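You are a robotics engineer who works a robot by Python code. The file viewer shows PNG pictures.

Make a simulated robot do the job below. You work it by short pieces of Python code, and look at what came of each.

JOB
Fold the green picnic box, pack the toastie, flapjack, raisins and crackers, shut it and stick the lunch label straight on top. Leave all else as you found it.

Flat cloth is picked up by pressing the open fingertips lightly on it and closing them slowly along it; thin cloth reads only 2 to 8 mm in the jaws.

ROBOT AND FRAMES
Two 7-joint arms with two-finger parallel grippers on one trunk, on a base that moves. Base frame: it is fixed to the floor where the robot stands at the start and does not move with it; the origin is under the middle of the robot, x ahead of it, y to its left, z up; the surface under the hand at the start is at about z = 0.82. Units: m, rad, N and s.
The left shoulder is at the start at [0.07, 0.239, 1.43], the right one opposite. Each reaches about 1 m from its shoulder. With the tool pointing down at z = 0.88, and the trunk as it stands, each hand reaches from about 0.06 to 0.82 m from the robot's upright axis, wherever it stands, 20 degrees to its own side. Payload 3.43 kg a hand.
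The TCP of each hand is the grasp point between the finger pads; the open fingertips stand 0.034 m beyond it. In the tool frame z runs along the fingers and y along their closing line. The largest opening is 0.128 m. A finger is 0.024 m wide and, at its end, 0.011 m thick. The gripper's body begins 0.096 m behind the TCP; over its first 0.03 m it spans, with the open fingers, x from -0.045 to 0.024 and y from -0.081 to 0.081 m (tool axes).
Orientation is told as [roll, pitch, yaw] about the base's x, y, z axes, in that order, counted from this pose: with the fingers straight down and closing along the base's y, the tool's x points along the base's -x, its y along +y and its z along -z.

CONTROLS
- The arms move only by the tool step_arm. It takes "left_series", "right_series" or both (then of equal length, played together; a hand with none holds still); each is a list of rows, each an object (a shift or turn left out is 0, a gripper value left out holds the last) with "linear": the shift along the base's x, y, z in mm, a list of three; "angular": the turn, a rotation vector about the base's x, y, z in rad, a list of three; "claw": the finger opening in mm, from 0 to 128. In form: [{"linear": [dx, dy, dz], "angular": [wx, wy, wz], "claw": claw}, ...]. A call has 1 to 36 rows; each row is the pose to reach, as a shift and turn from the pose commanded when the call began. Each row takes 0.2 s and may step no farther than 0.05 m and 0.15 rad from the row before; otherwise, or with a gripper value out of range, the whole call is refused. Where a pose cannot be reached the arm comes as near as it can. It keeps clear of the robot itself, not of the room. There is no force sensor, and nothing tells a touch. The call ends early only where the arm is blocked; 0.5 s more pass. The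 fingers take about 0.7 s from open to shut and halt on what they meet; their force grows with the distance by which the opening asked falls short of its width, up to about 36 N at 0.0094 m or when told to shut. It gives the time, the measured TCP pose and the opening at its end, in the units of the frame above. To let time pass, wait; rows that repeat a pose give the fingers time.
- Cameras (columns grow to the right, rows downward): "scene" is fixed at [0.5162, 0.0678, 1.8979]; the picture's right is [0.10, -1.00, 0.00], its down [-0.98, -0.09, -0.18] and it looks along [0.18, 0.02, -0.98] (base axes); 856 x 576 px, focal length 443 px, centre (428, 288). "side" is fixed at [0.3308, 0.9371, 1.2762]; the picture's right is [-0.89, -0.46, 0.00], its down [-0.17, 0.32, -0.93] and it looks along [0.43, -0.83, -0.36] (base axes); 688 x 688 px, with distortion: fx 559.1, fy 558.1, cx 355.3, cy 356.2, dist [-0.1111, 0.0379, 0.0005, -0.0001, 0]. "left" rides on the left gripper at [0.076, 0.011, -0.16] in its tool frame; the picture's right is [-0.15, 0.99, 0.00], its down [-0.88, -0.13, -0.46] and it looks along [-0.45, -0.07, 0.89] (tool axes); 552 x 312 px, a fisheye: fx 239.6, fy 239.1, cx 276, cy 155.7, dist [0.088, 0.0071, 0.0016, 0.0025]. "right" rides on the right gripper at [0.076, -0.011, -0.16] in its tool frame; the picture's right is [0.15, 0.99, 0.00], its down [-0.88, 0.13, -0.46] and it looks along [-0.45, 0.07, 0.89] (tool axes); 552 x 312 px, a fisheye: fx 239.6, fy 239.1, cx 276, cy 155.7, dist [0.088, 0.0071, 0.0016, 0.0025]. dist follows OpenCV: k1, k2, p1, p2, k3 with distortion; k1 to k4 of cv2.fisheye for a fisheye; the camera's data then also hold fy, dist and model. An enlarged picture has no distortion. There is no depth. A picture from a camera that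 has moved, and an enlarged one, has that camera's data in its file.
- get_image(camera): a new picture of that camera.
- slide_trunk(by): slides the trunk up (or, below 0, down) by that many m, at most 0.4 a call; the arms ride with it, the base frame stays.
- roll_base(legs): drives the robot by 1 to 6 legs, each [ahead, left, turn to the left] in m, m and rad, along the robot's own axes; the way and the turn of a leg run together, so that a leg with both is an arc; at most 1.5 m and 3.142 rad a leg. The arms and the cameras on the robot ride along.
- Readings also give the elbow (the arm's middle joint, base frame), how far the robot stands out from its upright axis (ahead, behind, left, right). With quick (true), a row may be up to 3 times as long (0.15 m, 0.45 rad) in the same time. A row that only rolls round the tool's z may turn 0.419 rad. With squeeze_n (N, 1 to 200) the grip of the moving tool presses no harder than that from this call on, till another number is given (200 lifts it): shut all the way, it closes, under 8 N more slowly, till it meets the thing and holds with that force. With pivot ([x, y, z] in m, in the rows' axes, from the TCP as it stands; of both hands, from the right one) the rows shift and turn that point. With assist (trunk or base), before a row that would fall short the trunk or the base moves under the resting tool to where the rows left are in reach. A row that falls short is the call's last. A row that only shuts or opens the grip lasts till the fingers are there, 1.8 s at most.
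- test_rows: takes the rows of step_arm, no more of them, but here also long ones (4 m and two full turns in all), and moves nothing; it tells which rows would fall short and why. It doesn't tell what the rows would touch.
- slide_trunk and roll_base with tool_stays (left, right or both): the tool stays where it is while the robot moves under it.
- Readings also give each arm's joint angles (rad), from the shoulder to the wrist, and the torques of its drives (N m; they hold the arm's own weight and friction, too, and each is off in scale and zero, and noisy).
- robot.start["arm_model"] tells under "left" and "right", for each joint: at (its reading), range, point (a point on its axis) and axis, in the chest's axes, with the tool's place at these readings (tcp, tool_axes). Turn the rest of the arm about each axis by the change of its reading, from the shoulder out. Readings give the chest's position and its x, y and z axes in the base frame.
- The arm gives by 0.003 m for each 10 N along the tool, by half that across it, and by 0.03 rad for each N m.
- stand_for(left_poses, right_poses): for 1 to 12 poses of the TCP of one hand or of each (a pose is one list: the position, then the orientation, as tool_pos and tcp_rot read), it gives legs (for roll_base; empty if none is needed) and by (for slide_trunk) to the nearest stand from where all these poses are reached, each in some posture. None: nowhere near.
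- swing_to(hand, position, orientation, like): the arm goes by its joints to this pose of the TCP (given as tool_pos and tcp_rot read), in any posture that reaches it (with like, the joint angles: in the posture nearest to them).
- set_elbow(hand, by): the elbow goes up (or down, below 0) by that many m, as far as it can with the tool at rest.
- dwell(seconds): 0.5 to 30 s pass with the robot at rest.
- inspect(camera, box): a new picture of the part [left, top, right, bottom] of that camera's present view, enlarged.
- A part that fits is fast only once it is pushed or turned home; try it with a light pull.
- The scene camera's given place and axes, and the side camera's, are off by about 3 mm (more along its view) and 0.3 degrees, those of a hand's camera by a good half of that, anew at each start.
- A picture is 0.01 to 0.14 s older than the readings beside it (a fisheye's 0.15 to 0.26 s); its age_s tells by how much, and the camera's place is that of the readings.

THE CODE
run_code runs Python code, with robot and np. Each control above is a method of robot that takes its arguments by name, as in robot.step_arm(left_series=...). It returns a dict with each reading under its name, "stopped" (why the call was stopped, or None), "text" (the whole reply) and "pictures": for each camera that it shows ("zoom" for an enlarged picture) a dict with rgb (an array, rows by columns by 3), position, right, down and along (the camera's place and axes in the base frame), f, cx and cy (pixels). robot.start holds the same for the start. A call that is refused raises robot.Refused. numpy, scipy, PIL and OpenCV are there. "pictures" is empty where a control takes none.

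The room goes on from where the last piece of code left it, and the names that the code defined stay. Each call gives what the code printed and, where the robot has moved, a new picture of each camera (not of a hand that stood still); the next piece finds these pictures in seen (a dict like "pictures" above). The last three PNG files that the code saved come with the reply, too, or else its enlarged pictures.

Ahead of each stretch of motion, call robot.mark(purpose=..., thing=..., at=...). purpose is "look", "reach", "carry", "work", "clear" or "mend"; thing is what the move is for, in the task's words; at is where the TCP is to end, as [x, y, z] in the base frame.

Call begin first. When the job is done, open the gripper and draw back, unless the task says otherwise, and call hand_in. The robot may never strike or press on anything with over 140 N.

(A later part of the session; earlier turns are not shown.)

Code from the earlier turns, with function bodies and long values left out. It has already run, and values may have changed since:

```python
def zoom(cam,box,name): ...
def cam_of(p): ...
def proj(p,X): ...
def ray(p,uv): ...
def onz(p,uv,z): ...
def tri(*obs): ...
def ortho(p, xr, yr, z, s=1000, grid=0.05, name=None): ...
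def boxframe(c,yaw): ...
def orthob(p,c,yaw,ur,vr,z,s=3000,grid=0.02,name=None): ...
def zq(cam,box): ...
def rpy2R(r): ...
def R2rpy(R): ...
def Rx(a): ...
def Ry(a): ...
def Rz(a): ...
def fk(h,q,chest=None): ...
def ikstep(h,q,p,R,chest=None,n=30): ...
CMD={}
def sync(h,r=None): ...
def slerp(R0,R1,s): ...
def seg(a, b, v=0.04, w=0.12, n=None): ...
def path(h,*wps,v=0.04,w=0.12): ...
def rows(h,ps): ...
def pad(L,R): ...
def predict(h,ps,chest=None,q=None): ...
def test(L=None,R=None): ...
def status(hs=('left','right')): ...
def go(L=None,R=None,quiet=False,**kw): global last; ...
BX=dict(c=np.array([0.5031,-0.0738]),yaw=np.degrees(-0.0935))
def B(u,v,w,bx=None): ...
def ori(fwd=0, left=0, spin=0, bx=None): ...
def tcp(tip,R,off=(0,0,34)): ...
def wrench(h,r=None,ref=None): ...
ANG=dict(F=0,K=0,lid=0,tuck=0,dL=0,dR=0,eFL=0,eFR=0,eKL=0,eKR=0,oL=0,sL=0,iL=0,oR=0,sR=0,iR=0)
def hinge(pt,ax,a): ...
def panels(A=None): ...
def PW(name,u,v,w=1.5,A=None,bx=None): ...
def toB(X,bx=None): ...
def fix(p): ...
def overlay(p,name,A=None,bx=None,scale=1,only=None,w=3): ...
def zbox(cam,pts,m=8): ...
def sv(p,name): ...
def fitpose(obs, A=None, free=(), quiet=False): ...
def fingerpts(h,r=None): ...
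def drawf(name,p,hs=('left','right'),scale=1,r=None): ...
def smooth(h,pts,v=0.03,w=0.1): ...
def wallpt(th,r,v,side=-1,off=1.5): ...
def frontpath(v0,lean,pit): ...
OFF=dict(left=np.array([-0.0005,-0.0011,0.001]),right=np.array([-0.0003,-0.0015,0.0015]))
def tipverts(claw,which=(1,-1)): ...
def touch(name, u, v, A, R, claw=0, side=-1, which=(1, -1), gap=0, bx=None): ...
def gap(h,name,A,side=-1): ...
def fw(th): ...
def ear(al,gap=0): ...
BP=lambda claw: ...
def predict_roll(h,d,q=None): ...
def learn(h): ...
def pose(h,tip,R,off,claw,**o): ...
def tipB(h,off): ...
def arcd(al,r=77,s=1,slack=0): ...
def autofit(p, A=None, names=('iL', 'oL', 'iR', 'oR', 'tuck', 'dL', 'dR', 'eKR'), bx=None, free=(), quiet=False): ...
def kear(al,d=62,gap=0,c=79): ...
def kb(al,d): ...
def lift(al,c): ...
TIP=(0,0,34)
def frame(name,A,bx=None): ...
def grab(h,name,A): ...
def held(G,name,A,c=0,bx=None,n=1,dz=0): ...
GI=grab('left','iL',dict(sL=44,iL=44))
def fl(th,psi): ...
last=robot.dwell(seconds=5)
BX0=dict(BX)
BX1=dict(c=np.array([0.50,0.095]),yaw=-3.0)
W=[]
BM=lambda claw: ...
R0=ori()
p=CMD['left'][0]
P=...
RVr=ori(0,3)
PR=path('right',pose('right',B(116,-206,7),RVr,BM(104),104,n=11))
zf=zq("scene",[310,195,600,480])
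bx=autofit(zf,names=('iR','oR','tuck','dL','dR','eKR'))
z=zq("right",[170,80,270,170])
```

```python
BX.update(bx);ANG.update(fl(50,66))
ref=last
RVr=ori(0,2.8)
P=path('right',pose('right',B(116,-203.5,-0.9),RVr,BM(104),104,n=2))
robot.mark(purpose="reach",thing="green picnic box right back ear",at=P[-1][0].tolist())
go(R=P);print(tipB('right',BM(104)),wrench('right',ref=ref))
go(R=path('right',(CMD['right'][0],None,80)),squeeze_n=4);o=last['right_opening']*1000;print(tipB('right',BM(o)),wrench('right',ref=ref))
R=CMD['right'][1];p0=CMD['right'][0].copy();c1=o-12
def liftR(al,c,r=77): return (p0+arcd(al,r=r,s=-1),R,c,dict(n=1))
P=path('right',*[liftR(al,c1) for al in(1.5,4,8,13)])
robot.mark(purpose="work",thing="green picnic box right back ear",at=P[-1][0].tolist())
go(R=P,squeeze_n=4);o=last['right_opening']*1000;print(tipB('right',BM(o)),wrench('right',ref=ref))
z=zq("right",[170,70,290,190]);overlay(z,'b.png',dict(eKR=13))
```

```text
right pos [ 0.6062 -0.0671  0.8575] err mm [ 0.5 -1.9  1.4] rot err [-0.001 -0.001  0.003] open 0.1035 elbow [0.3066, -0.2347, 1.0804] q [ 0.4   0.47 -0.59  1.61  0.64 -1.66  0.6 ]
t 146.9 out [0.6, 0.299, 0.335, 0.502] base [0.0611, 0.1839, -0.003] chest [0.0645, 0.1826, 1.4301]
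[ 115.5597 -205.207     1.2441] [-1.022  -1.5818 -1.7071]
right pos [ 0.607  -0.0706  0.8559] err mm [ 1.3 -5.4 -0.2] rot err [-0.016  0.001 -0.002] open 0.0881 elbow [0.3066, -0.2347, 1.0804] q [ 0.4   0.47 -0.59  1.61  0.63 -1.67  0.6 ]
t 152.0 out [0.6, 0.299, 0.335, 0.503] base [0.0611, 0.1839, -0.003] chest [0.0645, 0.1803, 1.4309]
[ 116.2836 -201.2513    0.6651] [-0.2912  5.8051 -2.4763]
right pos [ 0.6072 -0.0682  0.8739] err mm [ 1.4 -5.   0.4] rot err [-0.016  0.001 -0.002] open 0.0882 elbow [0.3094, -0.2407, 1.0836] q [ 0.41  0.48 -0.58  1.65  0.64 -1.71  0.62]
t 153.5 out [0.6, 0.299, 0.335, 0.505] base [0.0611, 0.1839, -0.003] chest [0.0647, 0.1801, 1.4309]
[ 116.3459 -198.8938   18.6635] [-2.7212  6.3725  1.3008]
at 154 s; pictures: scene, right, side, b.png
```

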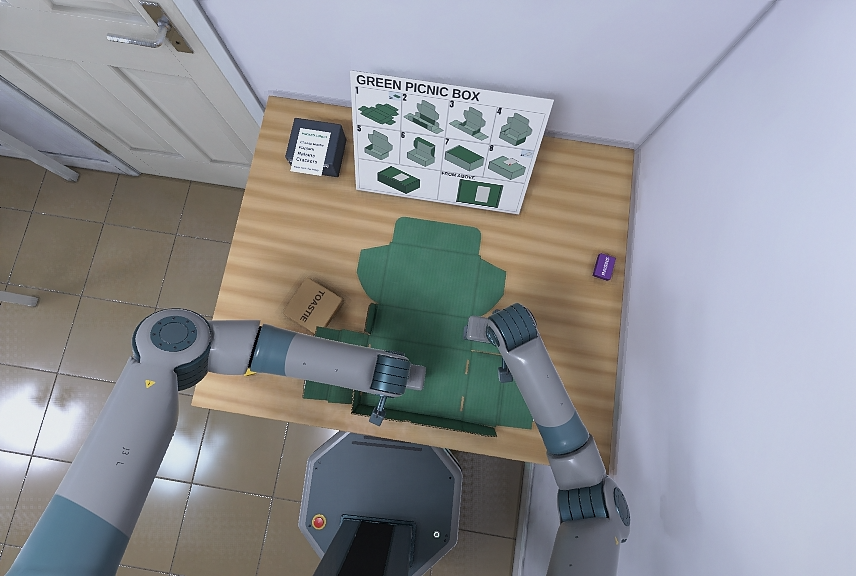

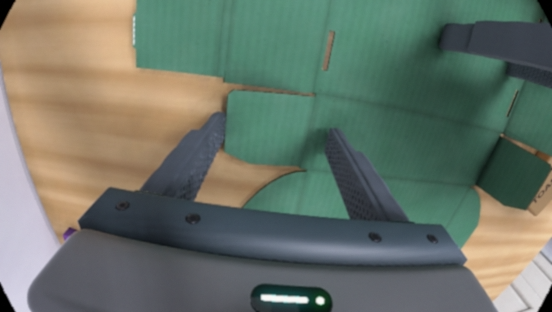

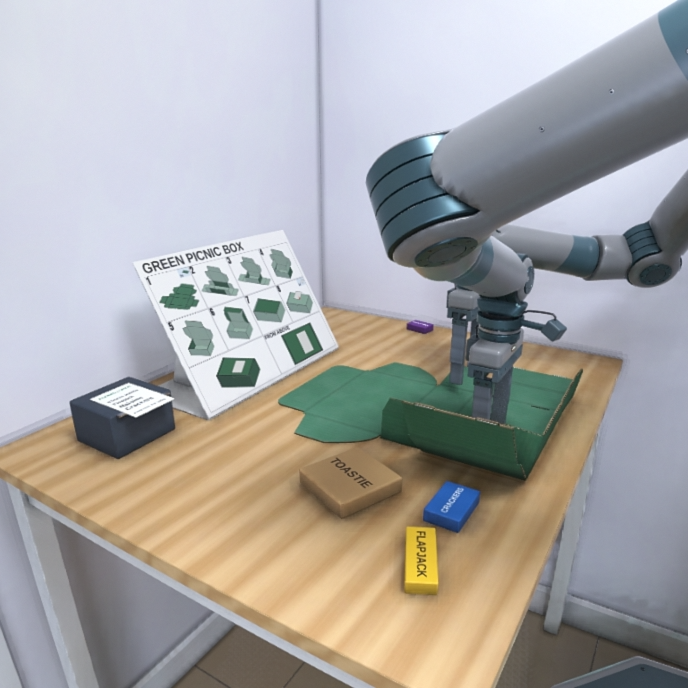

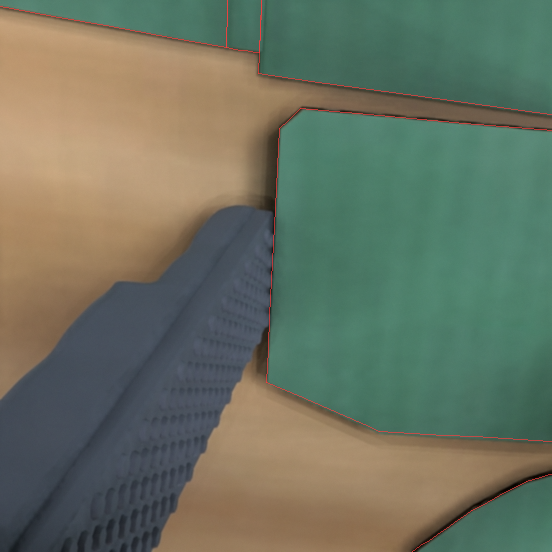

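```python
P=path('right',*[liftR(al,c1) for al in(21,30,40,50,59)])
robot.mark(purpose="work",thing="green picnic box right back ear",at=P[-1][0].tolist())
go(R=P,squeeze_n=4);o=last['right_opening']*1000;print(tipB('right',BM(o)),c1)
z=zq("right",[170,70,320,190]);overlay(z,'b.png',dict(eKR=68))
```

```text
right pos [ 0.6091 -0.0299  0.923 ] err mm [ 1.2 -2.   0.8] rot err [-0.006  0.     0.   ] open 0.0771 elbow [0.3262, -0.2192, 1.0872] q [ 0.46  0.43 -0.59  1.74  0.65 -1.84  0.7 ]
t 156.5 out [0.602, 0.299, 0.335, 0.485] base [0.0611, 0.1839, -0.001] chest [0.064, 0.1806, 1.4297]
[ 116.1362 -154.6465   67.5743] 76.1
at 157 s; pictures: scene, right, side, b.png
```

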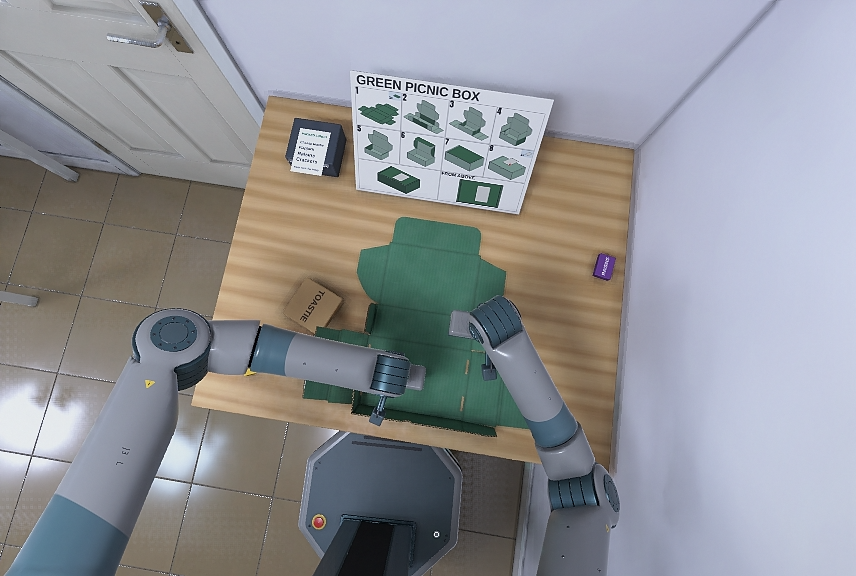

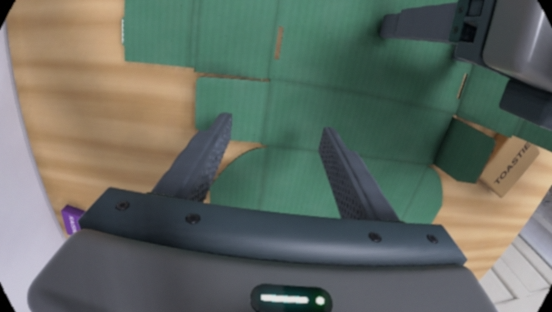

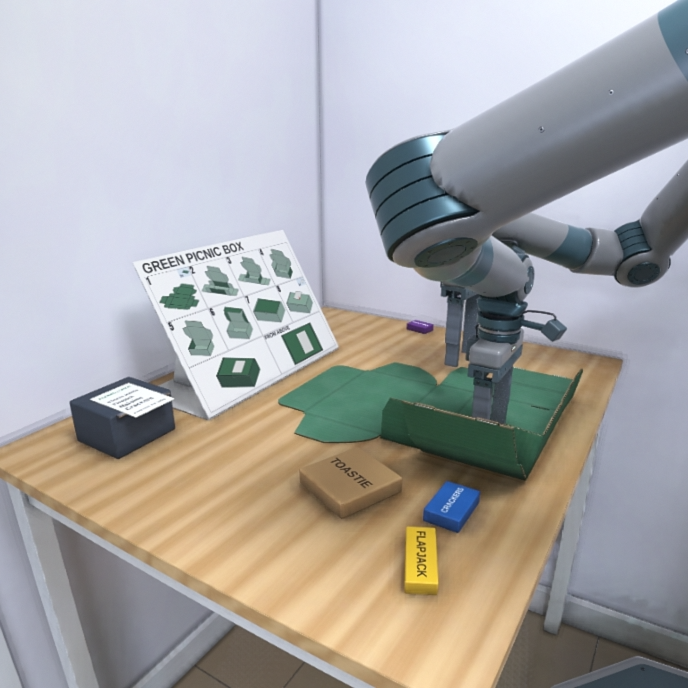

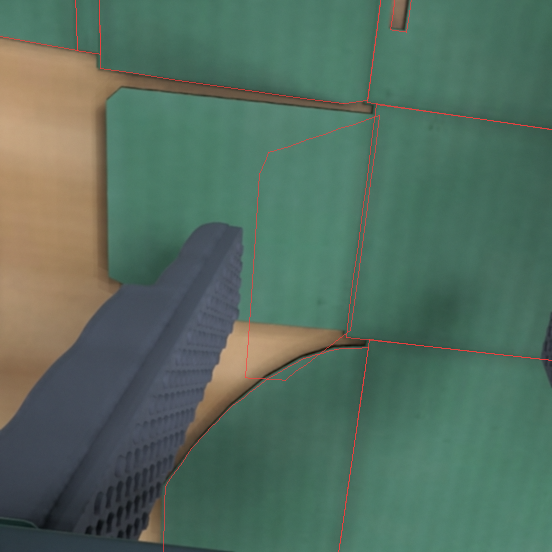

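```python
for al in(0,3,6,9,12): print(al,proj(z,[PW('eKR',89,-200.2,3,dict(eKR=al)),PW('eKR',85,-196.5,3,dict(eKR=al))]).round(0).tolist())
learn('right')
RVr=ori(0,3.5)
P=path('right',pose('right',B(116,-203,36),RVr,BM(96),96,n=2),pose('right',B(116,-207,12),RVr,BM(96),96,n=1),pose('right',B(116,-204,0.6),RVr,BM(96),96,n=2))
robot.mark(purpose="mend",thing="green picnic box right back ear",at=P[-1][0].tolist())
go(R=P,squeeze_n=200);print(tipB('right',BM(96)))
go(R=path('right',(CMD['right'][0],None,72)),squeeze_n=4);o=last['right_opening']*1000;print(tipB('right',BM(o)),wrench('right',ref=ref))
z=zq("right",[170,70,320,190]);overlay(z,'b.png',dict(eKR=5))
```

```text
0 [[116.0, 92.0], [129.0, 80.0]]
3 [[113.0, 94.0], [126.0, 82.0]]
6 [[111.0, 97.0], [125.0, 84.0]]
9 [[110.0, 100.0], [123.0, 86.0]]
12 [[109.0, 102.0], [123.0, 89.0]]
right pos [ 0.6068 -0.0703  0.8563] err mm [ 1.4 -1.9 -0.1] rot err [-0.004 -0.002  0.   ] open 0.0965 elbow [0.3029, -0.239, 1.0794] q [ 0.39  0.47 -0.57  1.61  0.65 -1.66  0.59]
t 157.9 out [0.598, 0.299, 0.335, 0.505] base [0.0611, 0.1839, -0.003] chest [0.0635, 0.1806, 1.4298]
[ 116.2267 -204.0442   -0.1792]
right pos [ 0.608  -0.0726  0.8573] err mm [ 2.6 -4.2  0.9] rot err [-0.009  0.004 -0.005] open 0.0795 elbow [0.3023, -0.2382, 1.0813] q [ 0.39  0.47 -0.57  1.61  0.64 -1.66  0.59]
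t 163.1 out [0.599, 0.299, 0.335, 0.505] base [0.0611, 0.1839, -0.003] chest [0.0648, 0.1804, 1.4296]
[ 117.1833 -198.2148    1.4801] [-0.8738  5.3085 -0.8824]
at 164 s; pictures: scene, right, side, b.png
```

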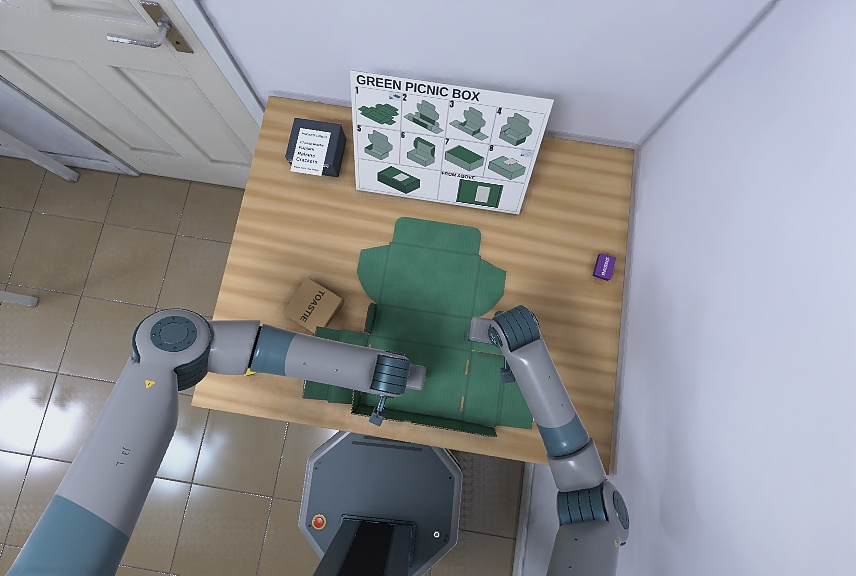

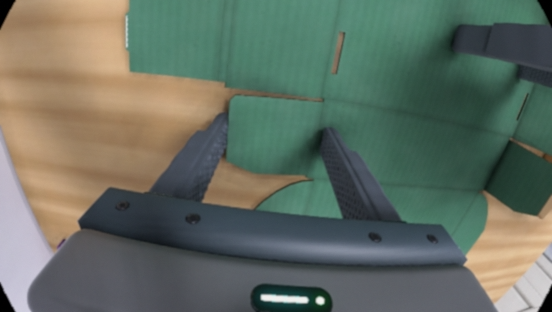

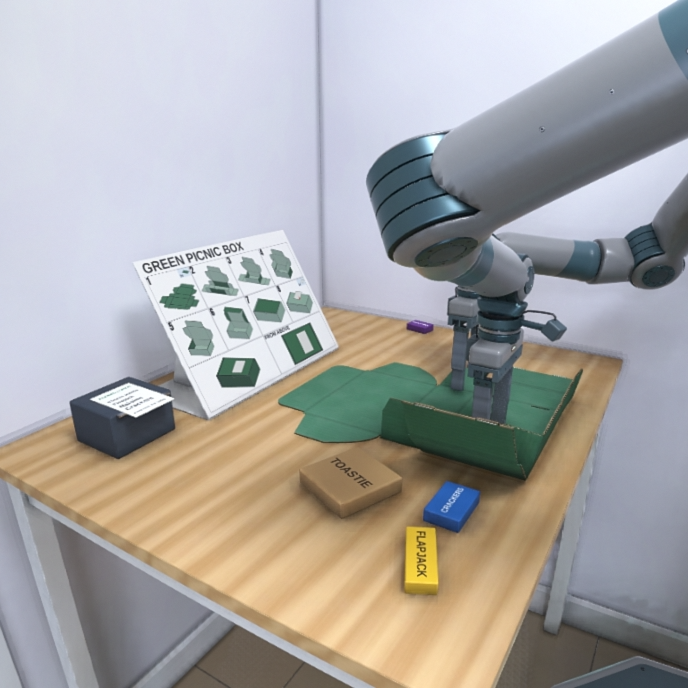

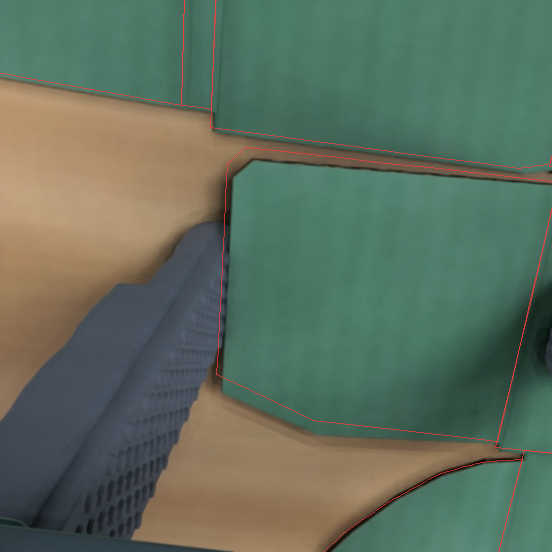

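```python
R=CMD['right'][1];p0=CMD['right'][0].copy()-arcd(11,s=-1)
OFF['right']=np.array([0.0012,-0.0015,0.0003])
def kearR(al,d=62,gap=0,c=79):
    R=ori(0,3.5+np.clip((al-70)/65,0,1)*29)
    return (touch('eKR',115,-123.2-d,dict(eKR=al),R,claw=c,which=(-1,),gap=gap)-OFF['right'],R,c,dict(n=1))
W=[liftR(al,79) for al in(17,27,39,52,65)]+[kearR(a,d) for a,d in((80,62),(94,62),(108,62),(122,62),(135,62),(146,62),(155,62))]
P=path('right',*W);test(R=P)
for p,R,c in P: print(toB(p+R@np.array(BM(c))/1000).round(0))
robot.mark(purpose="work",thing="green picnic box right back ear",at=P[-1][0].tolist())
go(R=P,squeeze_n=200)
overlay(robot.get_image(camera='right')['pictures']['right'],'b.png',dict(eKR=155),scale=2)
```

```text
n rows 12 every row is in reach
right pred q [ 0.33  0.35 -0.38  1.62  0.96 -1.53  0.49] err 0.0002 elbow end [ 0.2877 -0.1976  1.0552] y range -0.236 -0.198
[ 115. -192.    8.]
[ 115. -187.   21.]
[ 115. -178.   34.]
[ 115. -165.   46.]
[ 115. -151.   55.]
[ 114. -134.   59.]
[ 114. -118.   62.]
[ 114. -103.   62.]
[114. -88.  57.]
[114. -75.  49.]
[114. -67.  40.]
[114. -61.  32.]
right pos [0.6096 0.0396 0.9016] err mm [-1.2 -1.7 -0.3] rot err [-0.     0.002  0.   ] open 0.0784 elbow [0.2863, -0.1973, 1.0582] q [ 0.32  0.36 -0.38  1.64  0.96 -1.53  0.49]
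t 169.5 out [0.596, 0.299, 0.335, 0.46] base [0.0611, 0.1839, -0.001] chest [0.0653, 0.1813, 1.4304]
at 170 s; pictures: scene, right, side, b.png
```

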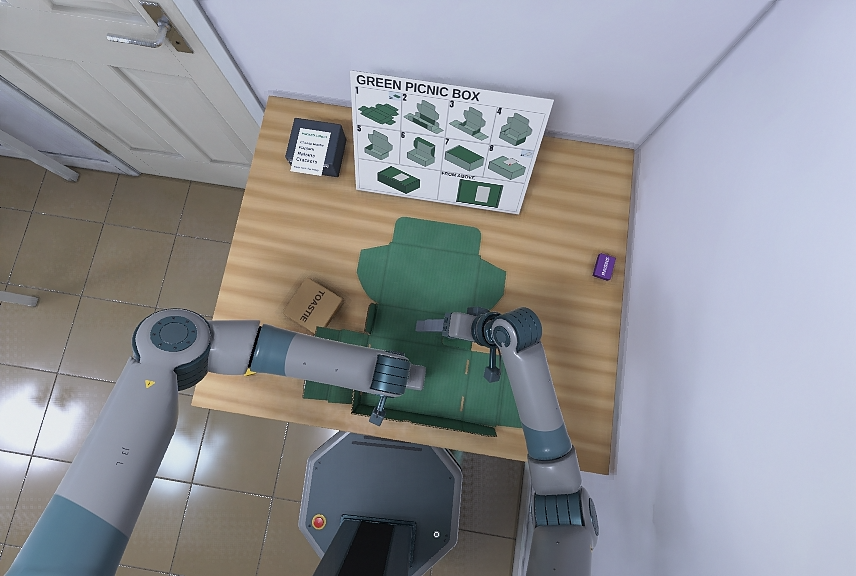

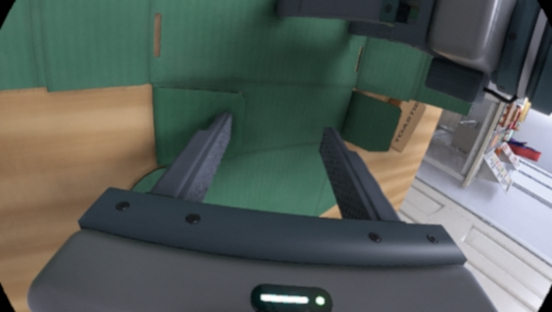

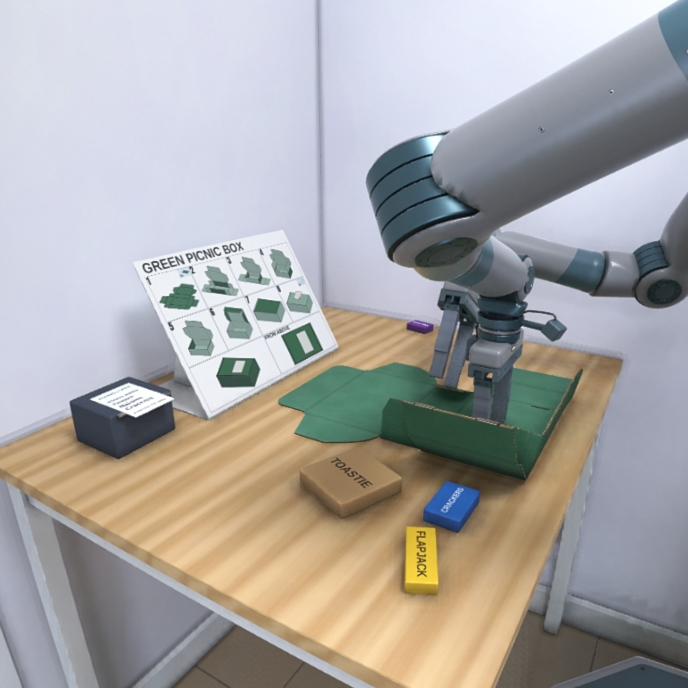

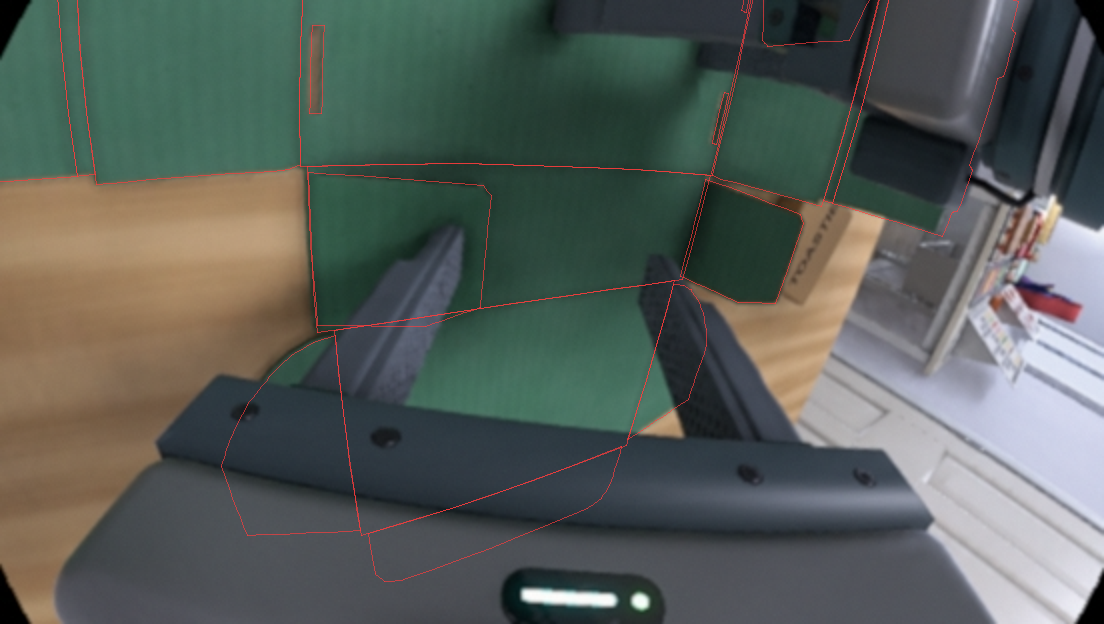

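```python
last=robot.dwell(seconds=6)
def kbR(al,d):
    R=ori(0,30);return (touch('eKR',115,-123.2-d,dict(eKR=al),R,claw=79,which=(-1,))-OFF['right'],R,79,dict(n=1))
RP=ori(-5,0,90)
F2=lambda c:(0,-(c/2+2),32)
W=[kbR(140,63),kbR(120,63),kbR(100,65),pose('right',B(120,-140,72),ori(0,25,5),BM(84),84,n=1),pose('right',B(135,-150,88),ori(-2,14,15),BM(95),95,n=2),pose('right',B(175,-128,90),ori(-5,0,80),BM(128),128,n=9),pose('right',B(172,-124,62),RP,F2(128),128,n=2),pose('right',B(163,-123.5,48),RP,F2(128),128,n=1)]
P=path('right',*W);test(R=P)
for p,R,c in P: print(toB(p+R@np.array(BM(c))/1000).round(0),toB(p+R@np.array(BP(c))/1000).round(0))
```

```text
n rows 18 every row is in reach
right pred q [ 0.63  0.56 -0.94  1.68  0.89 -1.7  -0.68] err 0.0000 elbow end [ 0.3656 -0.2662  1.1379] y range -0.266 -0.203
[114. -70.  46.] [114.  -2.  85.]
[114. -89.  59.] [114. -21.  99.]
[ 114. -111.   67.] [114. -42. 106.]
[ 119. -139.   72.] [111. -63. 107.]
[ 126. -144.   79.] [110. -61. 109.]
[ 134. -149.   88.] [109. -60. 111.]
[ 138. -150.   88.] [101. -61. 110.]
[ 143. -150.   88.] [ 93. -63. 109.]
[ 148. -149.   88.] [ 85. -66. 108.]
[ 153. -148.   88.] [ 78. -70. 106.]
[ 158. -145.   88.] [ 71. -75. 105.]
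[ 163. -142.   89.] [ 64. -81. 104.]
[ 167. -137.   89.] [ 58. -88. 103.]
[ 171. -132.   89.] [ 53. -96. 102.]
[ 174. -127.   90.] [  48. -104.  101.]
[ 171. -125.   75.] [  44. -113.   86.]
[ 169. -123.   60.] [  41. -123.   71.]
[ 160. -122.   46.] [  32. -122.   57.]
at 176 s; pictures: scene, side
```

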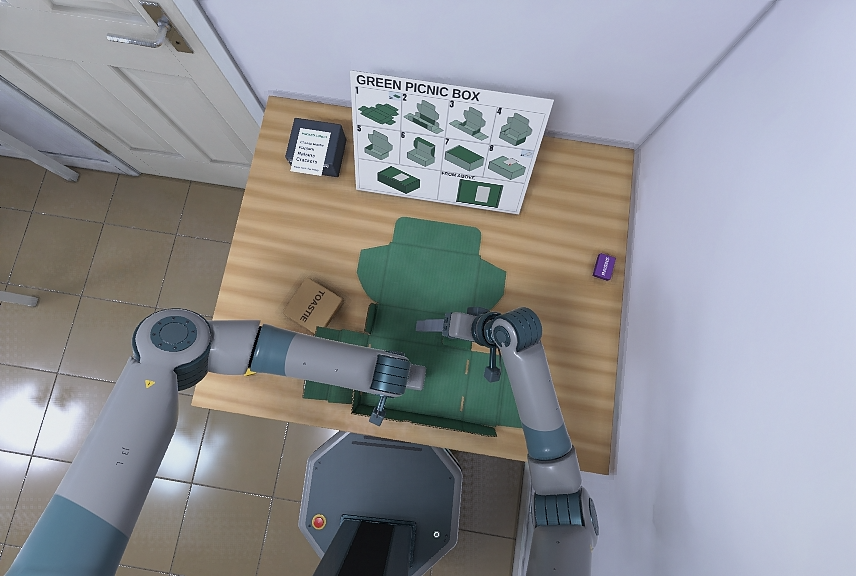

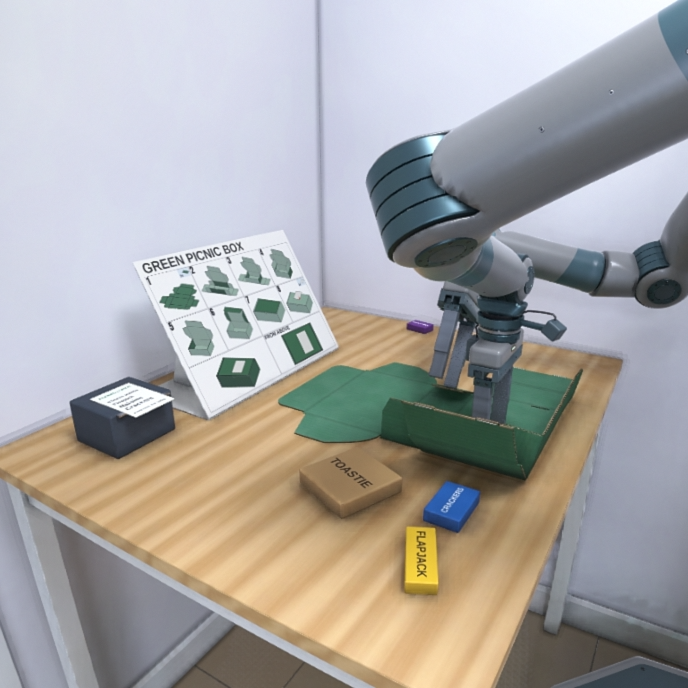

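```python
def lever(th,itf=1.5,dv=0,d=45,tilt=-5,c=128):
    R=ori(tilt,0,90);t=np.radians(th)
    a=76-3.7*d/52+2.0; b=d   # rounding centre: along the wall, and out from it
    u=81.7+a*np.cos(t)-b*np.sin(t); w=1.5+a*np.sin(t)+b*np.cos(t)
    rr=np.array([u-81.7,w-1.5]);rr/=np.linalg.norm(rr)
    return pose('right',B(u-itf*rr[0],-123.2+dv,w-itf*rr[1]),R,F2(c),c,n=1)
W2=[lever(t) for t in range(0,91,10)]+[lever(90,d=58,tilt=6)]
PP=path('right',*(W+W2))
q=predict('right',PP[:18]);predict('right',PP[18:],q=q)
def swivel(h,q,p,R,dz):
    q=np.array(q,float);z0=fk(h,q)[2][3][2]
    for k in range(200):
        t,T,Pp,A=fk(h,q);e=z0+dz-Pp[3][2]
        if abs(e)<1e-3:break
        J=np.vstack([np.cross(A,t-Pp).T,A.T]);n=np.linalg.svd(J)[2][-1]
        g=(fk(h,q+1e-4*n)[2][3][2]-Pp[3][2])/1e-4
        q,_=ikstep(h,q+n*np.clip(e/g,-0.03,0.03),p,R)
    return q
q2=swivel('right',q,PP[17][0],PP[17][1],-0.05);print(q2,fk('right',q2)[2][3]);predict('right',PP[18:],q=q2)
```

```text
right pred q [ 0.63  0.56 -0.94  1.68  0.89 -1.7  -0.68] err 0.0000 elbow end [ 0.3656 -0.2662  1.1379] y range -0.266 -0.203
right pred q [ 0.37  0.72 -1.    2.22  0.61 -1.7  -0.37] err 0.0002 elbow end [ 0.2681 -0.3225  1.1208] y range -0.322 -0.269
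[ 0.4738  0.4276 -0.6447  1.6751  0.6835 -1.8684 -0.854 ] [ 0.3337 -0.2197  1.0888]
right pred q [ 0.16  0.58 -0.7   2.22  0.49 -1.84 -0.61] err 0.0002 elbow end [ 0.2139 -0.276   1.0694] y range -0.276 -0.222
at 176 s; pictures: none, as the robot has not moved
```

```python
for d in[(-0.08,0.0,0),(-0.10,0.06,0),(-0.13,0.08,0),(-0.10,0.12,0)]:
    print('---',d)
    q,ch=predict_roll('right',d);predict_roll('left',d)
    q=predict('right',PP[:18],ch,q);q=predict('right',PP[18:],ch,q)
    R=ori(0,3);a=[tcp(B(0,-288,0),R,BM(100)),R,100];q=predict('right',seg(PP[-1],a),ch,q)
    R=ori(0,40);b=[tcp(B(0,-128,62),R,BM(50)),R,50];q=predict('right',seg(a,b),ch,q)
```

```text
--- (-0.08, 0.0, 0)
right (-0.08, 0.0, 0) [ 0.51  0.29 -0.4   1.32  0.97 -1.5   0.37] elbow [ 0.2768 -0.1711  1.0842] err 0.0000
left (-0.08, 0.0, 0) [ 1.12  0.1  -1.89  1.36  1.17 -1.15  1.36] elbow [0.4317 0.4291 1.2346] err 0.0000
right pred q [ 0.75  0.46 -0.94  1.38  0.9  -1.65 -0.84] err 0.0000 elbow end [ 0.3338 -0.2262  1.156 ] y range -0.226 -0.177
right pred q [ 0.49  0.66 -0.97  2.03  0.69 -1.67 -0.49] err 0.0002 elbow end [ 0.232  -0.3016  1.1267] y range -0.302 -0.23
right pred q [ 0.27  0.59 -0.47  1.69  0.69 -1.63  0.51] err 0.0000 elbow end [ 0.1731 -0.2872  1.0882] y range -0.303 -0.287
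right pred q [ 0.2   0.5  -0.23  1.7   1.2  -1.52  0.37] err 0.0000 elbow end [ 0.1555 -0.2595  1.0657] y range -0.286 -0.259
--- (-0.1, 0.06, 0)
right (-0.1, 0.06, 0) [ 0.56  0.35 -0.37  1.21  1.03 -1.51  0.26] elbow [ 0.269  -0.1357  1.1017] err 0.0000
left (-0.1, 0.06, 0) [ 1.1  -0.06 -1.86  1.13  1.22 -1.16  1.28] elbow [0.4054 0.4235 1.2301] err 0.0000
right pred q [ 0.77  0.51 -0.89  1.29  0.91 -1.63 -0.97] err 0.0000 elbow end [ 0.3112 -0.1868  1.1668] y range -0.187 -0.142
right pred q [ 0.46  0.75 -0.88  1.97  0.74 -1.6  -0.62] err 0.0002 elbow end [ 0.1949 -0.2734  1.1444] y range -0.273 -0.191
right pred q [ 0.3   0.65 -0.43  1.57  0.75 -1.58  0.39] err 0.0000 elbow end [ 0.1599 -0.2482  1.1057] y range -0.273 -0.248
right pred q [ 0.24  0.56 -0.19  1.57  1.27 -1.54  0.26] err 0.0000 elbow end [ 0.148  -0.2229  1.0835] y range -0.247 -0.223
--- (-0.13, 0.08, 0)
right (-0.13, 0.08, 0) [ 0.64  0.34 -0.37  1.04  1.04 -1.49  0.16] elbow [ 0.267  -0.1119  1.1224] err 0.0000
left (-0.13, 0.08, 0) [ 1.09 -0.14 -1.83  0.94  1.28 -1.15  1.15] elbow [0.3686 0.4075 1.2308] err 0.0000
right pred q [ 0.82  0.48 -0.88  1.14  0.91 -1.6  -1.07] err 0.0000 elbow end [ 0.2983 -0.1552  1.1779] y range -0.155 -0.118
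right pred q [ 0.49  0.75 -0.84  1.88  0.77 -1.58 -0.7 ] err 0.0002 elbow end [ 0.174  -0.2528  1.1493] y range -0.253 -0.16
right pred q [ 0.37  0.63 -0.42  1.45  0.76 -1.57  0.31] err 0.0000 elbow end [ 0.154  -0.2221  1.1118] y range -0.252 -0.222
right pred q [ 0.32  0.55 -0.18  1.44  1.27 -1.58  0.18] err 0.0000 elbow end [ 0.1459 -0.1975  1.0909] y range -0.221 -0.197
--- (-0.1, 0.12, 0)
right (-0.1, 0.12, 0) [ 0.56  0.42 -0.33  1.15  1.08 -1.52  0.16] elbow [ 0.266  -0.1046  1.1129] err 0.0000
left (-0.1, 0.12, 0) [ 1.07 -0.21 -1.84  0.93  1.25 -1.17  1.22] elbow [0.3877 0.4186 1.2263] err 0.0000
right pred q [ 0.75  0.58 -0.84  1.26  0.93 -1.61 -1.07] err 0.0000 elbow end [ 0.2975 -0.1544  1.1736] y range -0.154 -0.111
right pred q [ 0.41  0.85 -0.79  1.95  0.8  -1.53 -0.72] err 0.0001 elbow end [ 0.1681 -0.2459  1.1636] y range -0.246 -0.159
right pred q [ 0.29  0.72 -0.39  1.49  0.82 -1.53  0.29] err 0.0000 elbow end [ 0.1533 -0.213   1.1235] y range -0.245 -0.213
right pred q [ 0.25  0.64 -0.16  1.48  1.35 -1.55  0.15] err 0.0000 elbow end [ 0.1455 -0.191   1.1024] y range -0.213 -0.191
at 176 s; pictures: none, as the robot has not moved
```

```python
robot.mark(purpose="reach",thing="green picnic box back wall",at=P[-1][0].tolist())
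last=robot.roll_base(legs=[[-0.11,0.07,0]],tool_stays='both');print(last['stopped'])
sync('left');sync('right');OFF['left']=np.zeros(3);OFF['right']=np.zeros(3);status();ref=last
W=[kbR(140,63),kbR(120,63),kbR(100,65),pose('right',B(120,-140,72),ori(0,25,5),BM(84),84,n=1),pose('right',B(135,-150,88),ori(-2,14,15),BM(95),95,n=2),pose('right',B(175,-128,90),ori(-5,0,80),BM(128),128,n=9),pose('right',B(172,-124,62),RP,F2(128),128,n=2),pose('right',B(163,-123.5,48),RP,F2(128),128,n=1)]
PR=path('right',*W)
PL=path('left',(CMD['left'][0]+[0,0,-0.0075],None,90,dict(n=2)))
test(PL,PR)
go(PL,PR);learn('right');print(wrench('left',ref=ref),tipB('right',F2(128)))
zf=zq("scene",[310,195,600,480]);bx=autofit(zf,names=('iR','oR','tuck','dL','dR'));ANG.update(eKR=90);overlay(zf,'a.png',bx=bx)
overlay(robot.get_image(camera='right')['pictures']['right'],'b.png',bx=bx,scale=2)
```

```text
None
left pos [0.5049 0.1341 0.8571] err mm [0. 0. 0.] rot err [0. 0. 0.] open 0.0897 elbow [0.3967, 0.4243, 1.2289] q [ 1.1  -0.08 -1.83  1.11  1.23 -1.18  1.26]
right pos [0.6106 0.0397 0.9012] err mm [0. 0. 0.] rot err [0. 0. 0.] open 0.0785 elbow [0.2655, -0.1297, 1.1059] q [ 0.57  0.36 -0.36  1.18  1.04 -1.51  0.23]
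t 178.9 out [0.703, 0.299, 0.304, 0.457] base [-0.0486, 0.2517, -0.002] chest [-0.045, 0.2516, 1.4304]
n rows 18 every row is in reach
left pred q [ 1.09 -0.09 -1.83  1.06  1.23 -1.17  1.23] err 0.0002 elbow end [0.3911 0.4193 1.2275] y range 0.419 0.421
right pred q [ 0.78  0.5  -0.88  1.24  0.92 -1.62 -1.01] err 0.0000 elbow end [ 0.3064 -0.1749  1.1715] y range -0.175 -0.133
left pos [0.5059 0.1321 0.8571] err mm [ 1.  -2.   7.5] rot err [-0.    -0.004 -0.   ] open 0.0903 elbow [0.3969, 0.4223, 1.2322] q [ 1.1  -0.08 -1.83  1.11  1.22 -1.18  1.27]
right pos [ 0.5927 -0.0355  0.9073] err mm [-0.  -0.6  1.9] rot err [-0.001  0.003  0.   ] open 0.1278 elbow [0.3083, -0.1797, 1.1725] q [ 0.78  0.52 -0.87  1.27  0.92 -1.63 -1.  ]
t 183.3 out [0.732, 0.299, 0.303, 0.517] base [-0.0485, 0.2515, -0.002] chest [-0.0446, 0.2497, 1.4285]
[-3.4015  3.4439  0.5925] [ 162.9313 -124.1327   49.6975]
{'c': array([0.5005, 0.0937]), 'yaw': np.float64(-3.277325309000946)} 69 rms 0.27
at 183 s; pictures: scene, right, side, a.png, b.png
```

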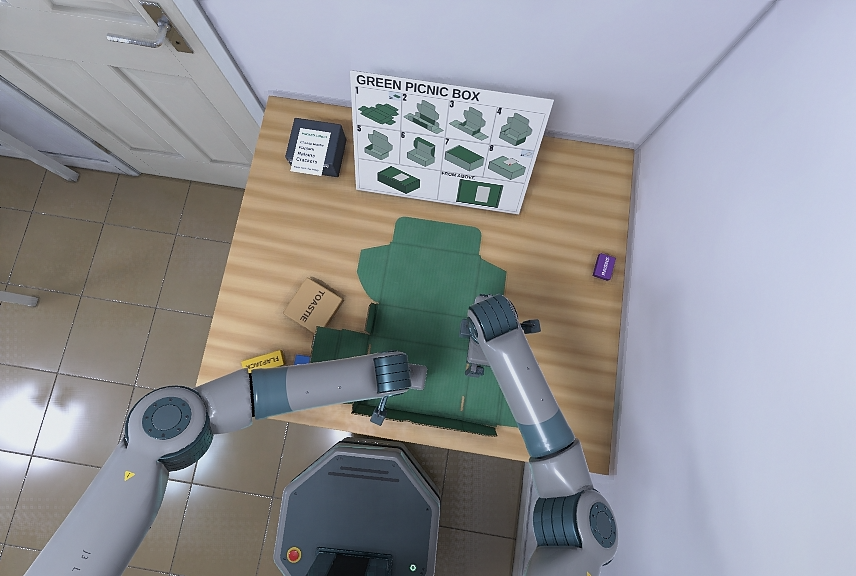

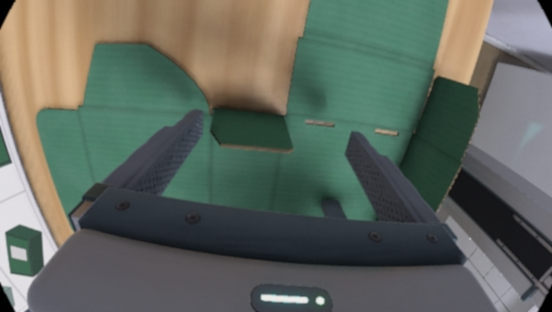

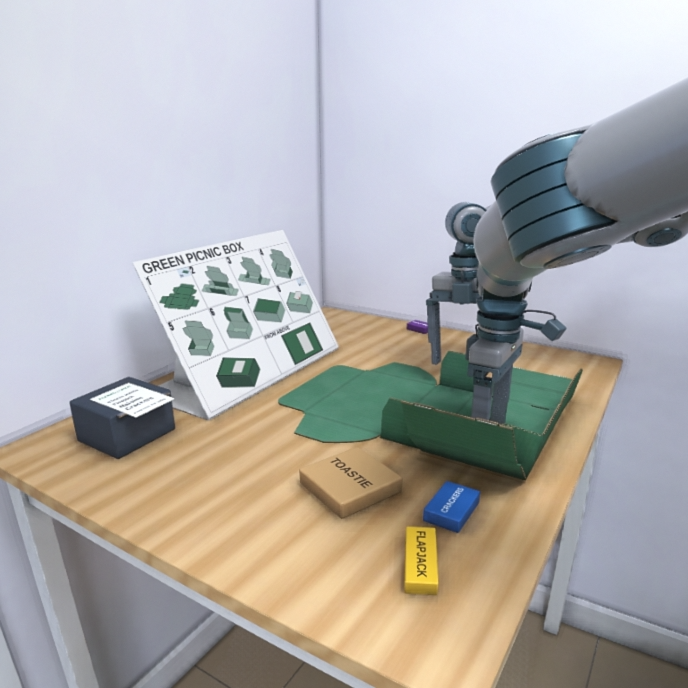

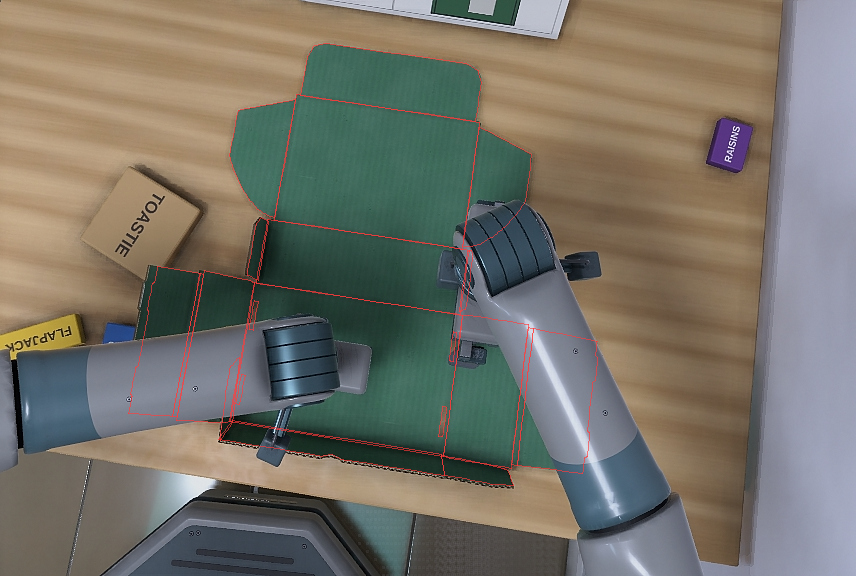

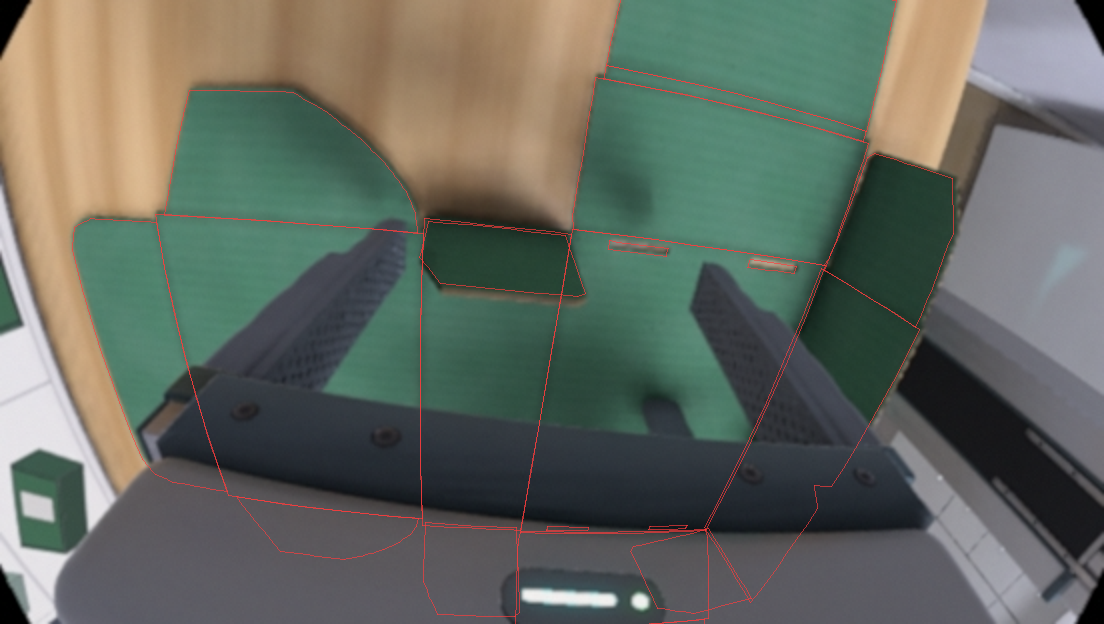

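```python
print(ref['left_joint torques'],last['left_joint torques']);BX.update(bx)
```

```text
[13.9, -0.99, 3.32, 0.36, -1.2, 2.3, 0.08] [12.28, 0.13, 1.97, 0.78, -0.79, 1.26, -0.02]
at 183 s; pictures: none, as the robot has not moved
```

```python
P=path('right',lever(0,itf=0),*[lever(t) for t in(3,9,17,26,35,43,48)])
test(R=P);ref=last
robot.mark(purpose="work",thing="green picnic box back wall",at=P[-1][0].tolist())
go(R=P);print(wrench('right',ref=ref),tipB('right',F2(128)))
z=zq("side",[270,240,590,490]);overlay(z,'a.png',dict(K=48),only=['K','lid','tuck','dL','dR','eKL','eKR']);zs=z
overlay(robot.get_image(camera='right')['pictures']['right'],'b.png',dict(K=48),scale=2)
```

```text
n rows 8 every row is in reach
right pred q [ 0.69  0.62 -0.85  1.58  0.95 -1.74 -0.84] err 0.0002 elbow end [ 0.2679 -0.2195  1.1633] y range -0.22 -0.178
right pos [ 0.532  -0.0321  0.9452] err mm [ 3.5 -1.4  3.9] rot err [-0.002 -0.022 -0.003] open 0.1282 elbow [0.2641, -0.222, 1.1684] q [ 0.69  0.63 -0.84  1.61  0.94 -1.73 -0.83]
t 185.4 out [0.669, 0.299, 0.303, 0.563] base [-0.0485, 0.2515, -0.002] chest [-0.0449, 0.2497, 1.4285]
[-13.0196  -1.9979  -7.0083] [ 102.397  -123.9652   89.1806]
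at 185 s; pictures: scene, right, side, a.png, b.png
```

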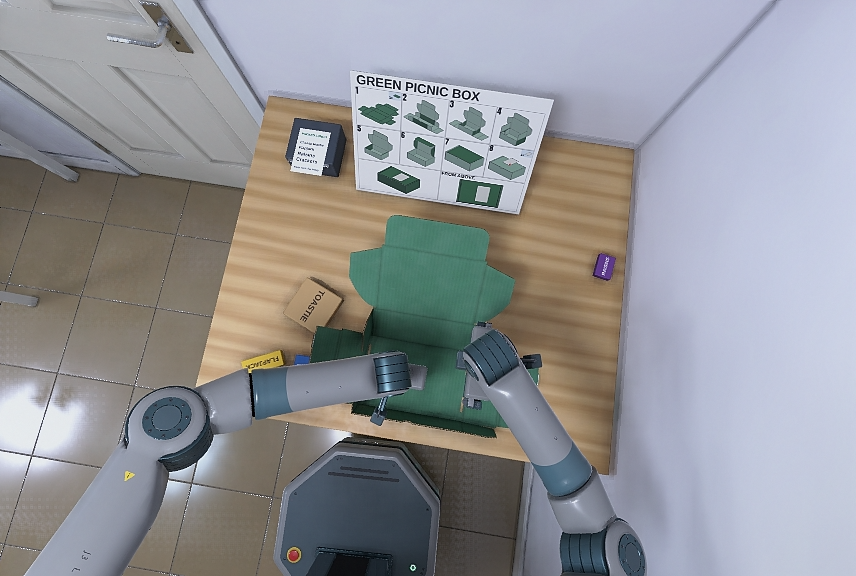

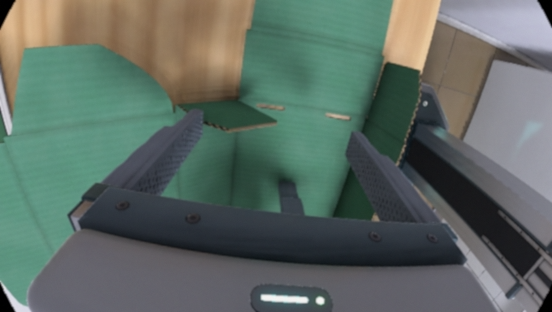

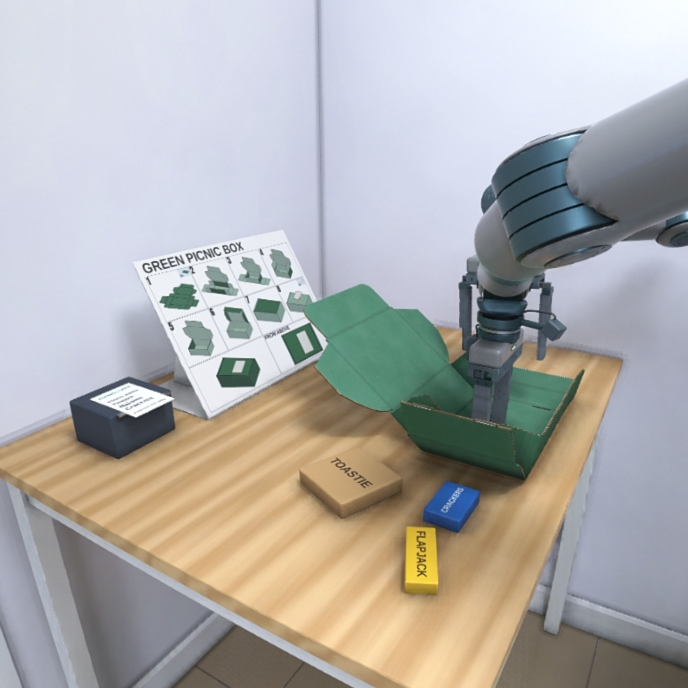

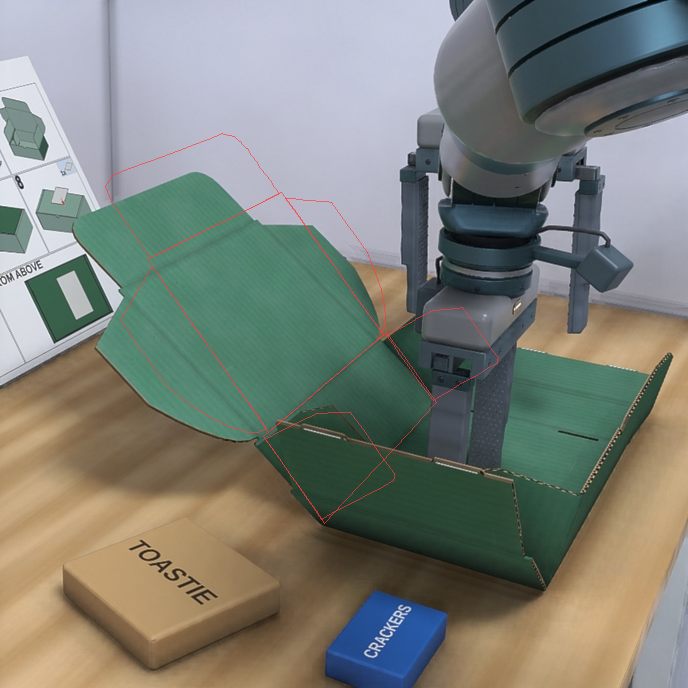

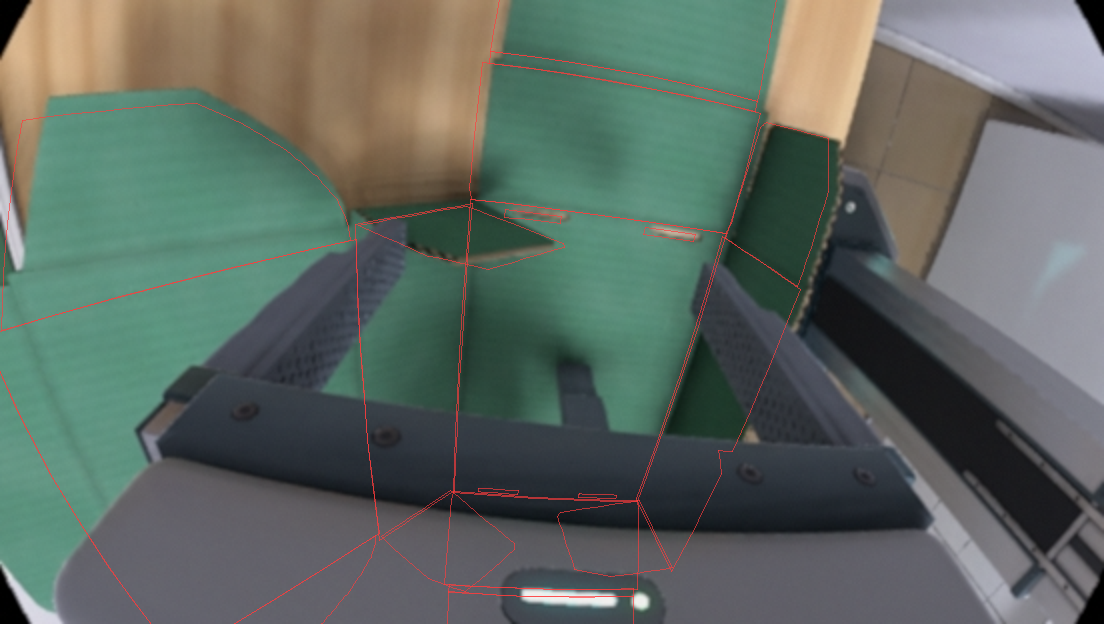

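```python
zc=sv(zq("scene",[300,200,560,450]),'a.png')
z=sv(zq("right",[160,60,400,200]),'b.png');zr=z
print(last['right_joint torques'],ref['right_joint torques']);status()
```

```text
[15.08, 8.45, 4.67, 4.59, 1.47, -1.36, -0.27] [26.55, 6.44, 7.66, 5.09, 0.1, -0.12, -0.04]
left pos [0.5055 0.1319 0.8571] err mm [ 0.6 -2.2  7.5] rot err [ 0.001 -0.004 -0.003] open 0.0899 elbow [0.3969, 0.4223, 1.2322] q [ 1.1  -0.08 -1.83  1.11  1.22 -1.18  1.26]
right pos [ 0.532  -0.0321  0.9452] err mm [ 3.5 -1.4  3.9] rot err [-0.002 -0.022 -0.003] open 0.1282 elbow [0.2641, -0.222, 1.1684] q [ 0.69  0.63 -0.84  1.61  0.94 -1.73 -0.83]
t 185.4 out [0.669, 0.299, 0.303, 0.563] base [-0.0485, 0.2515, -0.002] chest [-0.0449, 0.2497, 1.4285]
at 185 s; pictures: a.png, b.png
```

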